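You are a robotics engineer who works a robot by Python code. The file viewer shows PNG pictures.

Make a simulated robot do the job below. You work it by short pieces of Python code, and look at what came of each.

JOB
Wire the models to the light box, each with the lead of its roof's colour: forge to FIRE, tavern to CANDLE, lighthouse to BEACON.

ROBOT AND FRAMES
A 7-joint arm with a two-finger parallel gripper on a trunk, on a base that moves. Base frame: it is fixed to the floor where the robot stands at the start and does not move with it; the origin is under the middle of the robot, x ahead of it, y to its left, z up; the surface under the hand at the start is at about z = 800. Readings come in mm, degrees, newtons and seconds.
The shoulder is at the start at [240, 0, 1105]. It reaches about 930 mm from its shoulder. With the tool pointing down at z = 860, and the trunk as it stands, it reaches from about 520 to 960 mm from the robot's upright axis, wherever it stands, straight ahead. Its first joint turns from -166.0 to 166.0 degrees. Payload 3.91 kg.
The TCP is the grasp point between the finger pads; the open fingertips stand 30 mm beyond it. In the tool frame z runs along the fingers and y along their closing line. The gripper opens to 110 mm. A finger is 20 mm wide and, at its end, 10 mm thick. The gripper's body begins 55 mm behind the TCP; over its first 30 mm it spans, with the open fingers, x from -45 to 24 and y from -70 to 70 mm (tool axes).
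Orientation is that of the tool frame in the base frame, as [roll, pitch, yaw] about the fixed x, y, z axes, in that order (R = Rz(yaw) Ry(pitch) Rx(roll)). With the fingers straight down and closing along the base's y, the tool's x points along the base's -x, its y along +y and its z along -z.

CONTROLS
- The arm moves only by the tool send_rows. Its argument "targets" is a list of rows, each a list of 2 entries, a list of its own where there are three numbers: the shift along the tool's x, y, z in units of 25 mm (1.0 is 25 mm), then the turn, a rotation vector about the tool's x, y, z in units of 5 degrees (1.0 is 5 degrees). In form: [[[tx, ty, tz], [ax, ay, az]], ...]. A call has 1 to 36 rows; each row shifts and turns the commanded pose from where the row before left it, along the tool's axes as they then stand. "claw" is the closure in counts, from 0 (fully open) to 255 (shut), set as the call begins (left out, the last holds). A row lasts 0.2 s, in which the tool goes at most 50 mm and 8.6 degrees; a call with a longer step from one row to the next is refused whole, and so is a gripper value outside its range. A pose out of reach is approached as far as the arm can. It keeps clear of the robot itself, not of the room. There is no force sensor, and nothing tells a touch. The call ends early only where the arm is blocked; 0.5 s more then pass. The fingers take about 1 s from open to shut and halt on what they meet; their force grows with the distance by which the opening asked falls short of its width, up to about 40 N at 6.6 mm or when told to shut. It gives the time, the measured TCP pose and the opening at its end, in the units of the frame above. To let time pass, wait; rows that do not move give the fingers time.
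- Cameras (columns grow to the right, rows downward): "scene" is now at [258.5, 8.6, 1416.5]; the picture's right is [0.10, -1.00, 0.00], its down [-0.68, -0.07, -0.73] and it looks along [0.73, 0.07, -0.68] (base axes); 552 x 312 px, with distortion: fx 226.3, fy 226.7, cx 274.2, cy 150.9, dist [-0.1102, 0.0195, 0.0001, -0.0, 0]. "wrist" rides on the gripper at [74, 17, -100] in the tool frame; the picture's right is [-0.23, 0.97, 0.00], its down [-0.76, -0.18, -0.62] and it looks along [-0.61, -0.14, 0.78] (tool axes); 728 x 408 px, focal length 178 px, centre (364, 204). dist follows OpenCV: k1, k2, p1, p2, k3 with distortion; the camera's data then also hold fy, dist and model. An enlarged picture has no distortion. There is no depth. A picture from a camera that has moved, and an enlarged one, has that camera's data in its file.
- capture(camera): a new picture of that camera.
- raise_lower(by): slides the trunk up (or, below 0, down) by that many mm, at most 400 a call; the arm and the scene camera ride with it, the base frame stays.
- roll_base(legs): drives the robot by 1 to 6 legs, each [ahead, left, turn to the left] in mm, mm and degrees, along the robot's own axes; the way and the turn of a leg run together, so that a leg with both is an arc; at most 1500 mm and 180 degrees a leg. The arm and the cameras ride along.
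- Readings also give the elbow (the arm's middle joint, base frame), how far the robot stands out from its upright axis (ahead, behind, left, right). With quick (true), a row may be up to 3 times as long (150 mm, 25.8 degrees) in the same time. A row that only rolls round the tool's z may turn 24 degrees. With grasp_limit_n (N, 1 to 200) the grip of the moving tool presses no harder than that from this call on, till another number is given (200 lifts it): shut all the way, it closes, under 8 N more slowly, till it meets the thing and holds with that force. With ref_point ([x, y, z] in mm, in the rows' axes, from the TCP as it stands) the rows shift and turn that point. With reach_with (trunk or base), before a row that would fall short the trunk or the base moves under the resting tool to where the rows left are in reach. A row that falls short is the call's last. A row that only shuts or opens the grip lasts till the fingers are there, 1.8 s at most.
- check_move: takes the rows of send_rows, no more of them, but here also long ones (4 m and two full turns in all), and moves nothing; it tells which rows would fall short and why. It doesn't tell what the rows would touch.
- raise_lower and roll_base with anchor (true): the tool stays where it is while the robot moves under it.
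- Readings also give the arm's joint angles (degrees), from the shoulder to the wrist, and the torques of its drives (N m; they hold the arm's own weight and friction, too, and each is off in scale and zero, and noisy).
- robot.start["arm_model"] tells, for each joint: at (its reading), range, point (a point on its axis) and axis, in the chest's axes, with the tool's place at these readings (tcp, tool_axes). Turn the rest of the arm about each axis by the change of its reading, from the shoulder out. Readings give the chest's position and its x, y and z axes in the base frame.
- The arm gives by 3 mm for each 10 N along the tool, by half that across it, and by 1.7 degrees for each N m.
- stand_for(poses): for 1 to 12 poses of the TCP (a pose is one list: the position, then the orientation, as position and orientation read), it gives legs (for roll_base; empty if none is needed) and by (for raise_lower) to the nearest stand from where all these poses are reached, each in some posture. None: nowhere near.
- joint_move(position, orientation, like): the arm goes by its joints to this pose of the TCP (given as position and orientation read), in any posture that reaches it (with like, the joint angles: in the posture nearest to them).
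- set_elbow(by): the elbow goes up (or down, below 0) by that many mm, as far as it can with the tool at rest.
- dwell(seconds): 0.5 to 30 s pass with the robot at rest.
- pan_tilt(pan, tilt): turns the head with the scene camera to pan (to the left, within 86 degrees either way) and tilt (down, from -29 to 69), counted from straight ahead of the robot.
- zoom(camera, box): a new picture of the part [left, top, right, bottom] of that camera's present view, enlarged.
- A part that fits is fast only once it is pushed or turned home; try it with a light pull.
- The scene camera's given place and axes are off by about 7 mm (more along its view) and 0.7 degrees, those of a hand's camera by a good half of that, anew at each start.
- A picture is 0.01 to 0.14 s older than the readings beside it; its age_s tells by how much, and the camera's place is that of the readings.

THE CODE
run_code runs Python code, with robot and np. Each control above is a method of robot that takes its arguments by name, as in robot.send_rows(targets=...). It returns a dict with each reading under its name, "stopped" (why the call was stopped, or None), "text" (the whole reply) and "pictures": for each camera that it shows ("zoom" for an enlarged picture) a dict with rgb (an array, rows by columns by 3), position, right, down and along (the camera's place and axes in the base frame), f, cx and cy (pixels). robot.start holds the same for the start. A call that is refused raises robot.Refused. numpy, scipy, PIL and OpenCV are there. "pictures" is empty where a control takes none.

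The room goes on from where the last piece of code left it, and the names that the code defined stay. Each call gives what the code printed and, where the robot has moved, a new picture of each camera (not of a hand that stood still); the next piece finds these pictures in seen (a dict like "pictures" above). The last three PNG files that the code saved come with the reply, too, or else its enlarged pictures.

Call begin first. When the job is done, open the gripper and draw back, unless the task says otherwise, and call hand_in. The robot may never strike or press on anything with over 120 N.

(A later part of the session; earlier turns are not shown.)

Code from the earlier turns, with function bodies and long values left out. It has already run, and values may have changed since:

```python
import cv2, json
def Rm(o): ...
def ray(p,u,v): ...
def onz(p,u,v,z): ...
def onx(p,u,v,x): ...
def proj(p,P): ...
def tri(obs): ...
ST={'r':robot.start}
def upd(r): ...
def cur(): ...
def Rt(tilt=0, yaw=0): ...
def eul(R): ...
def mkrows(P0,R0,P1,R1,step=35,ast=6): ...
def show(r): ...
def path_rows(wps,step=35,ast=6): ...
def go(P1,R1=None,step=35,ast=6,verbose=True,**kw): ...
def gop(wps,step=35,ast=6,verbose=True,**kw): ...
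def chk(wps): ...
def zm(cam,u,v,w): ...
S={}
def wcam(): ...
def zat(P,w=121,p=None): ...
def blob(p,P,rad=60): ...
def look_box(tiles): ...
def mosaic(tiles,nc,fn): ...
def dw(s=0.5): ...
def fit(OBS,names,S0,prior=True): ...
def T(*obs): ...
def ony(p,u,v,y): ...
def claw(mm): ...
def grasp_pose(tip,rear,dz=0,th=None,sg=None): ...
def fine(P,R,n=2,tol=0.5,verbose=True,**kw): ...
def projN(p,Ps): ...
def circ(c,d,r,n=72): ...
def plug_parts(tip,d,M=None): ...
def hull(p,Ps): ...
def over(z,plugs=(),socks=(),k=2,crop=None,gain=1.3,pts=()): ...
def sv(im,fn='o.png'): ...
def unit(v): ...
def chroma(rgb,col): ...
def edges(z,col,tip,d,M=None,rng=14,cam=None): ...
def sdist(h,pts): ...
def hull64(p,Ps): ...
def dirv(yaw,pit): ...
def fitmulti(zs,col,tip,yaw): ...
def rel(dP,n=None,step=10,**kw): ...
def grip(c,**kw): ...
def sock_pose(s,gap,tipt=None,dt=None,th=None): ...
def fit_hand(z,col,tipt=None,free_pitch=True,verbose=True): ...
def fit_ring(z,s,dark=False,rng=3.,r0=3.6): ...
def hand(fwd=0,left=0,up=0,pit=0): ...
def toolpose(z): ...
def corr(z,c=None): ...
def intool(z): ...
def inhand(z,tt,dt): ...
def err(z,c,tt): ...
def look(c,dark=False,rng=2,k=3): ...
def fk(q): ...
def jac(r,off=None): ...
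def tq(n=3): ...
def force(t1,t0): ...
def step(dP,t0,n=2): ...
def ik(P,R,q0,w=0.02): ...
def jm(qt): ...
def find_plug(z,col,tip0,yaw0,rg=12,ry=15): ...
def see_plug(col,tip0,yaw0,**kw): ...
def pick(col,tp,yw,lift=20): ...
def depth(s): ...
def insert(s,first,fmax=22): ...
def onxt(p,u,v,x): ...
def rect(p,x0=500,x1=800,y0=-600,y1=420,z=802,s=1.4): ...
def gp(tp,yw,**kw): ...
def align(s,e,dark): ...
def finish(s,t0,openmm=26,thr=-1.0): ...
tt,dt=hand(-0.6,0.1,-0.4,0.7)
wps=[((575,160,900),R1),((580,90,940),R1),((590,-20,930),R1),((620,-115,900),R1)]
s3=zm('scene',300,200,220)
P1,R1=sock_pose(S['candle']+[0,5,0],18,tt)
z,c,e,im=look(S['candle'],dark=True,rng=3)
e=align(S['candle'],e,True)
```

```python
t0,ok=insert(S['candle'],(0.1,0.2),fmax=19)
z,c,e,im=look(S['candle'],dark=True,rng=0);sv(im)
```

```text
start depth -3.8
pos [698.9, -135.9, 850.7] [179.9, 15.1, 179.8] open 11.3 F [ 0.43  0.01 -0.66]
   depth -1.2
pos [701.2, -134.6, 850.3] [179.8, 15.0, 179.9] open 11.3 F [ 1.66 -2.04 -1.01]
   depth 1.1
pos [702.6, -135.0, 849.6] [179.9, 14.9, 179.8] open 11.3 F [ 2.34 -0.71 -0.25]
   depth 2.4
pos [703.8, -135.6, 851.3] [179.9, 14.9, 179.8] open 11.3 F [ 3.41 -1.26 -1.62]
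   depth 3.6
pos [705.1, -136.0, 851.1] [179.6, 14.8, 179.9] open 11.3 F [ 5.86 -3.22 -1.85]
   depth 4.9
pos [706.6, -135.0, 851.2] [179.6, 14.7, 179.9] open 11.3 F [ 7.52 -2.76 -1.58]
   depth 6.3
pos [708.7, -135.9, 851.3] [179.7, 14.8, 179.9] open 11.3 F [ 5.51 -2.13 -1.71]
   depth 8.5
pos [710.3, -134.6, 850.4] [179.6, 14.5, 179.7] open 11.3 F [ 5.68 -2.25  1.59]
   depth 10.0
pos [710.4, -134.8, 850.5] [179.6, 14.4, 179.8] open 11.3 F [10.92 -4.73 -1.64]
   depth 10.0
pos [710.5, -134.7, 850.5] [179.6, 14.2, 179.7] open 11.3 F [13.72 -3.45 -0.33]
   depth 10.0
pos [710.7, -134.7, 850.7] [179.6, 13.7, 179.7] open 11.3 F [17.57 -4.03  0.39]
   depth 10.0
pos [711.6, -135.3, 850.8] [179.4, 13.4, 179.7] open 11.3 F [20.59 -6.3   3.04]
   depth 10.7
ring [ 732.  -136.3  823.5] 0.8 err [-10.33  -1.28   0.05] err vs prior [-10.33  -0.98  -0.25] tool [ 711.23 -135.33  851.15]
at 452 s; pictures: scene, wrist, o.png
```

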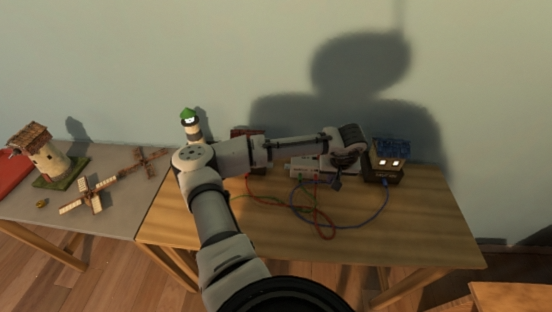

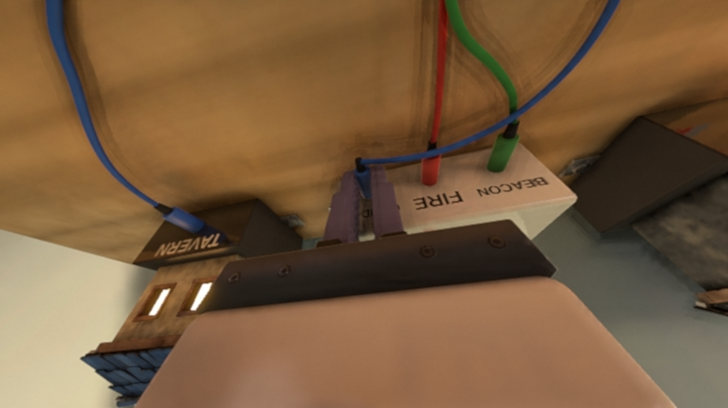

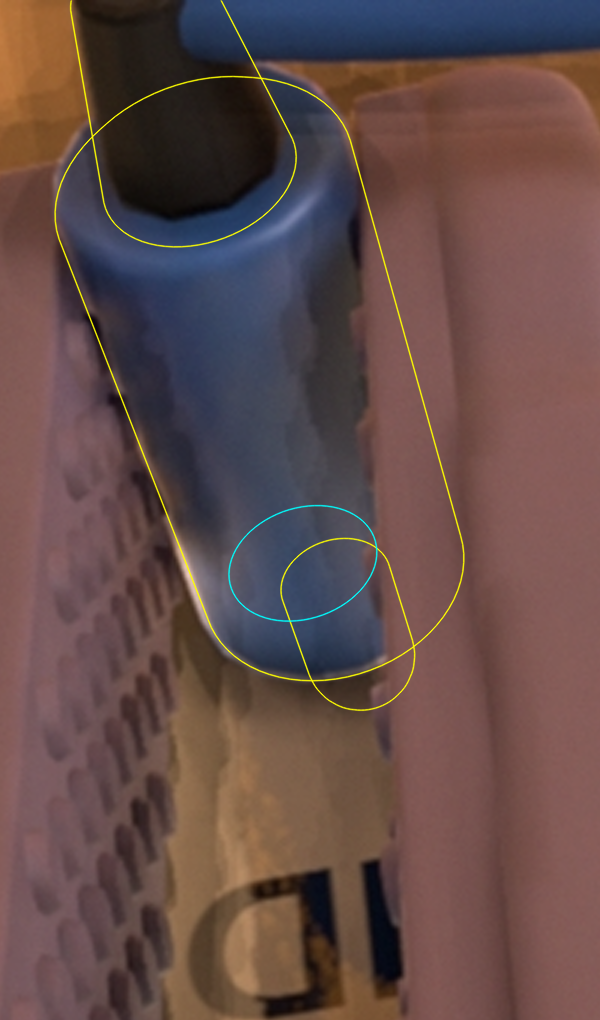

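```python
s=S['candle']
F=step([-7,0,0],t0,n=4)
for i in range(10):
    F=step([-1.2,0,0],t0)
    if F[0]<-1:break
print('depth under pull',round(depth(s),1))
F=step([8,0,0],t0,n=4)
for i in range(4):
    if F[0]>15:break
    F=step([1.5,0,0],t0)
print('depth pressed',round(depth(s),1))
for i in range(5):
    F=step([-min(4,max(1,(F[0]-2)/2.4)),0,0],t0)
    if F[0]<4.5:break
grip(claw(26));rel([0,0,25],step=8);rel([-15,0,40],step=15)
gop([((650,-170,940),Rt(15,40)),((668,-175,895),Rt(15,88))],verbose=False,claw=claw(20));show(dw())
w=wcam();v4=zm('wrist',*proj(corr(w),(722,-100,823)),160);sv(cv2.resize(v4['rgb'],None,fx=2,fy=2,interpolation=cv2.INTER_CUBIC))
```

```text
pos [710.0, -134.5, 850.8] [179.7, 14.3, 179.8] open 11.3 F [ 7.66 -2.35  1.3 ]
pos [709.9, -134.5, 850.7] [179.7, 14.4, 179.8] open 11.3 F [ 5.86 -2.04  1.49]
pos [709.9, -134.5, 850.7] [179.7, 14.6, 179.9] open 11.3 F [ 4.4  -2.01  0.72]
pos [709.8, -134.5, 850.6] [179.8, 14.7, 179.9] open 11.3 F [ 2.8  -1.82 -0.64]
pos [709.6, -134.5, 850.4] [179.8, 15.2, -180.0] open 11.3 F [-0.3  -2.41 -1.44]
pos [709.8, -135.0, 850.3] [179.8, 15.4, -180.0] open 11.3 F [-2.73 -2.15 -0.52]
depth under pull 9.9
pos [710.6, -134.9, 851.0] [179.5, 14.0, 179.6] open 11.3 F [11.47 -3.69  1.17]
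pos [710.7, -134.9, 851.0] [179.5, 13.9, 179.6] open 11.3 F [12.72 -3.96  2.42]
pos [710.8, -134.9, 851.1] [179.6, 13.8, 179.7] open 11.3 F [14.15 -4.44  3.41]
pos [710.9, -135.1, 851.2] [179.3, 13.5, 179.7] open 11.3 F [18.64 -7.4   2.95]
depth pressed 10.1
pos [710.7, -134.9, 851.0] [179.5, 14.0, 179.7] open 11.3 F [11.11 -3.99  2.92]
pos [710.5, -134.9, 850.8] [179.6, 14.4, 179.8] open 11.3 F [ 5.82 -3.07  1.21]
pos [710.3, -134.9, 850.7] [179.7, 14.8, 180.0] open 11.3 F [ 4.56 -2.87 -1.12]
pos [710.3, -134.9, 850.7] [179.6, 14.7, 179.9] open 11.3 F [ 2.58 -2.73  0.06]
t 483.0 pos [666.7, -176.5, 895.8] ori [179.7, 15.2, -91.8] open 19.5 stop None q [-25.1, 94.0, 94.8, 107.0, -90.1, -99.3, -169.8] elb [578.8, 119.9, 1124.0]
at 483 s; pictures: scene, wrist, o.png
```

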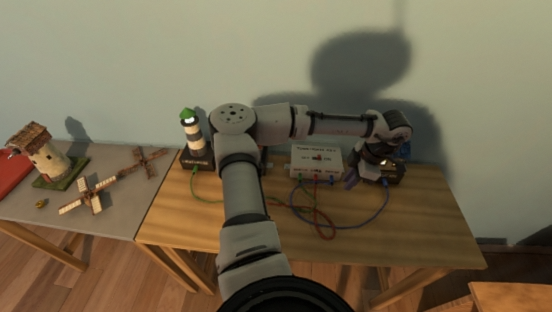

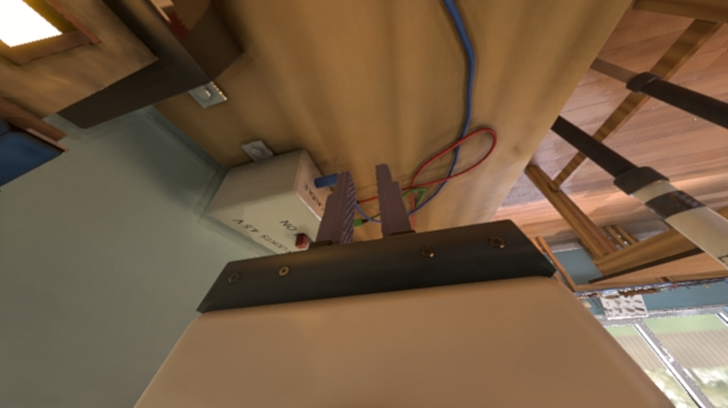

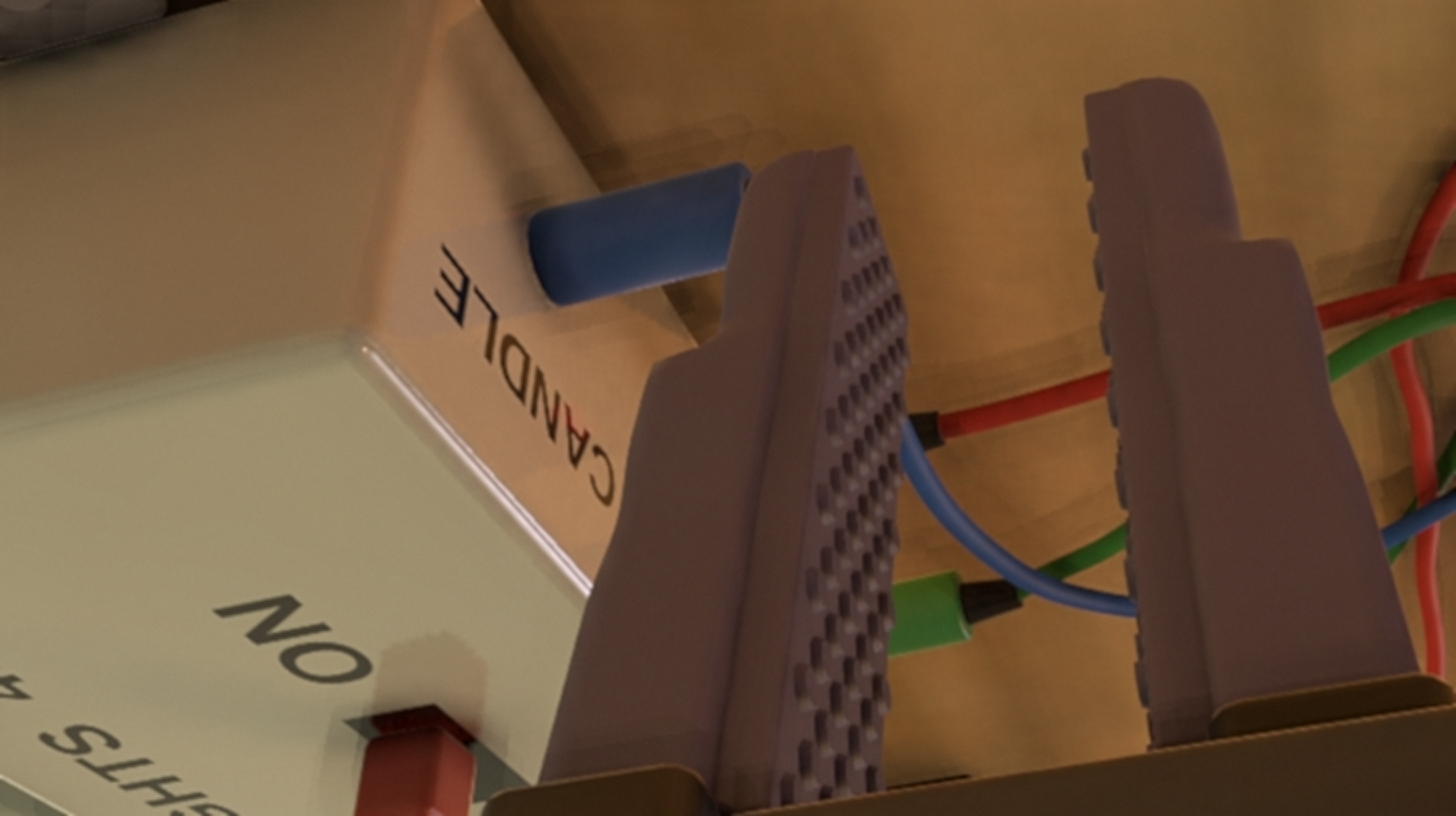

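```python
go((640,-170,950),Rt(15,40),verbose=False)
go((640,-230,940),Rt(15,-60),verbose=False);go((662,-290,895),Rt(15,-90),verbose=False);dw()
w=wcam();v5=zm('wrist',*proj(corr(w),(722,-314,823)),121)
go((645,-200,940),Rt(10,-90),verbose=False);go((662,-50,900),Rt(10,-90),verbose=False);dw()
w=wcam();v6=zm('wrist',*proj(corr(w),(722,-75,823)),160)
go((645,50,940),Rt(10,-90),verbose=False);go((660,160,900),Rt(10,-90),verbose=False);dw()
w=wcam();v7=zm('wrist',*proj(corr(w),(722,146,823)),121)
go((630,150,960),Rt(10,-40),verbose=False);go((650,270,900),Rt(5,50),verbose=False);dw()
w=wcam();v8=zm('wrist',*proj(corr(w),(722,326,823)),121)
mosaic([v['rgb'] for v in(v5,v6,v7,v8)],2,'m.png');show(ST['r'])
```

```text
t 503.5 pos [650.7, 271.3, 900.0] ori [180.0, 4.6, -130.0] open 19.5 stop None q [-87.3, 89.0, 92.1, 108.9, -84.1, -86.9, -71.9] elb [293.6, 357.2, 1115.3]
at 504 s; pictures: scene, wrist, m.png
```

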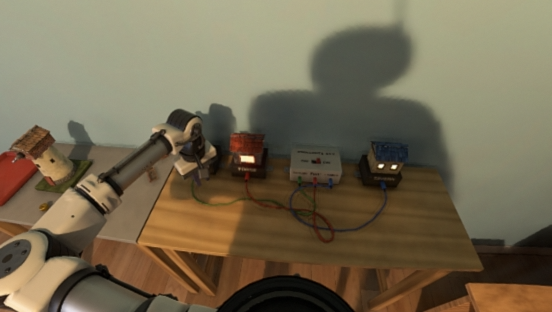

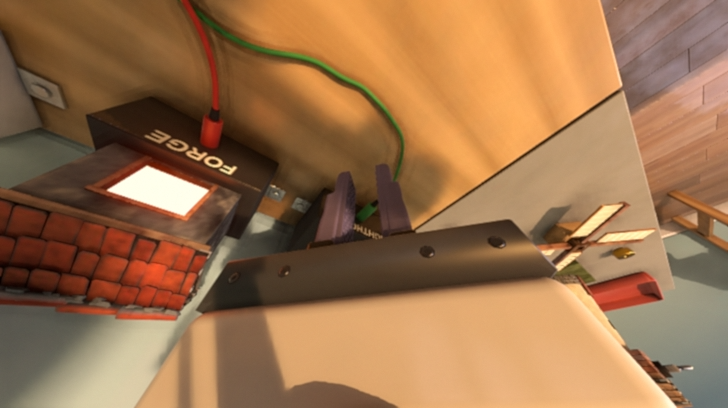

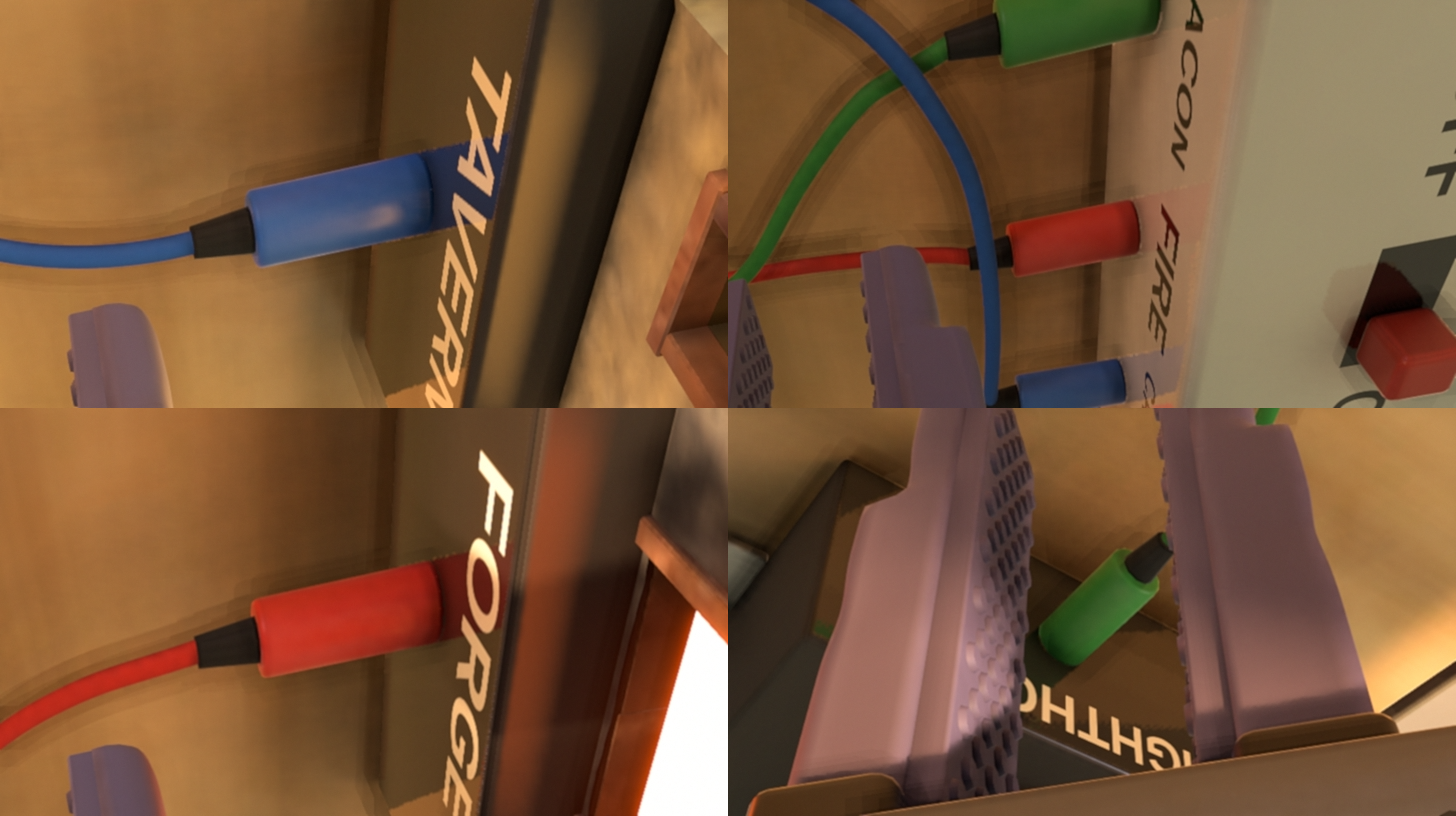

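```python
go((600,280,980),Rt(5,30),verbose=False);go((520,330,1060),Rt(0,20),claw=0,verbose=False);show(dw(5))
sc=robot.capture(camera='scene')['pictures']['scene'];s3=zm('scene',295,175,260);sv(cv2.resize(s3['rgb'],None,fx=2,fy=2,interpolation=cv2.INTER_CUBIC),'s.png')
```

```text
t 511.1 pos [519.4, 329.6, 1060.1] ori [-179.7, -0.2, -159.7] open 109.9 stop None q [-107.5, 100.6, 73.8, 112.4, -106.5, -100.8, -28.3] elb [167.6, 343.9, 1189.8]
at 511 s; pictures: scene, wrist, s.png
```

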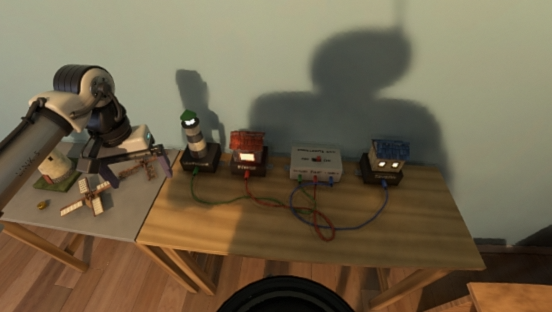

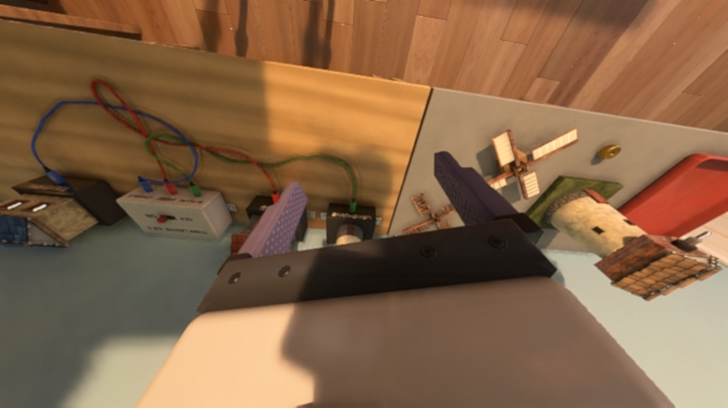

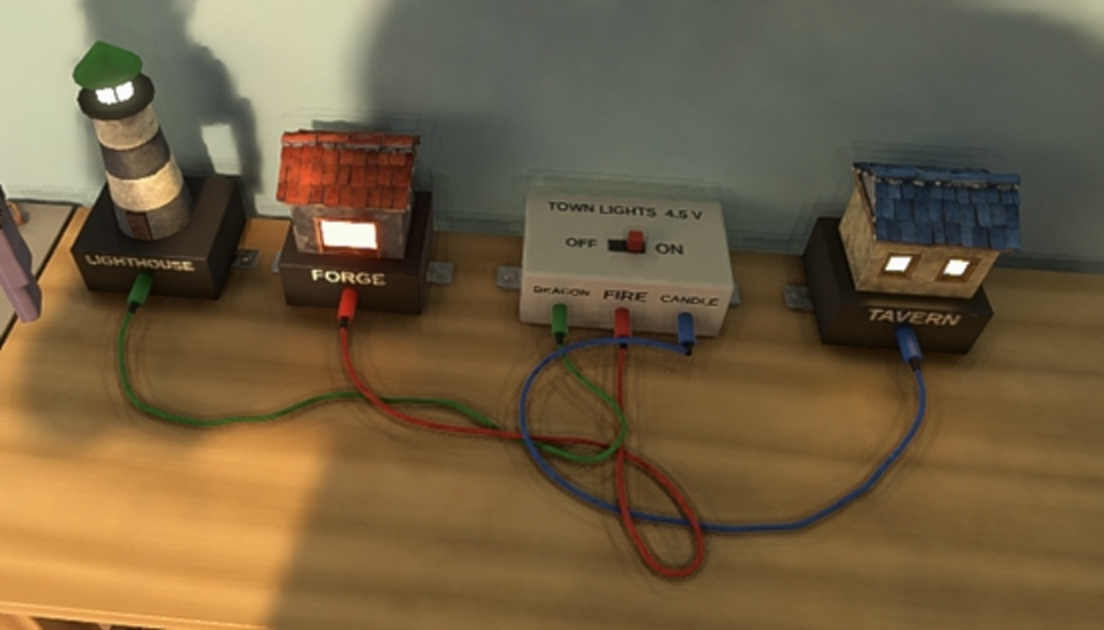

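Request:
hand_in()

```text
Handed in.
```

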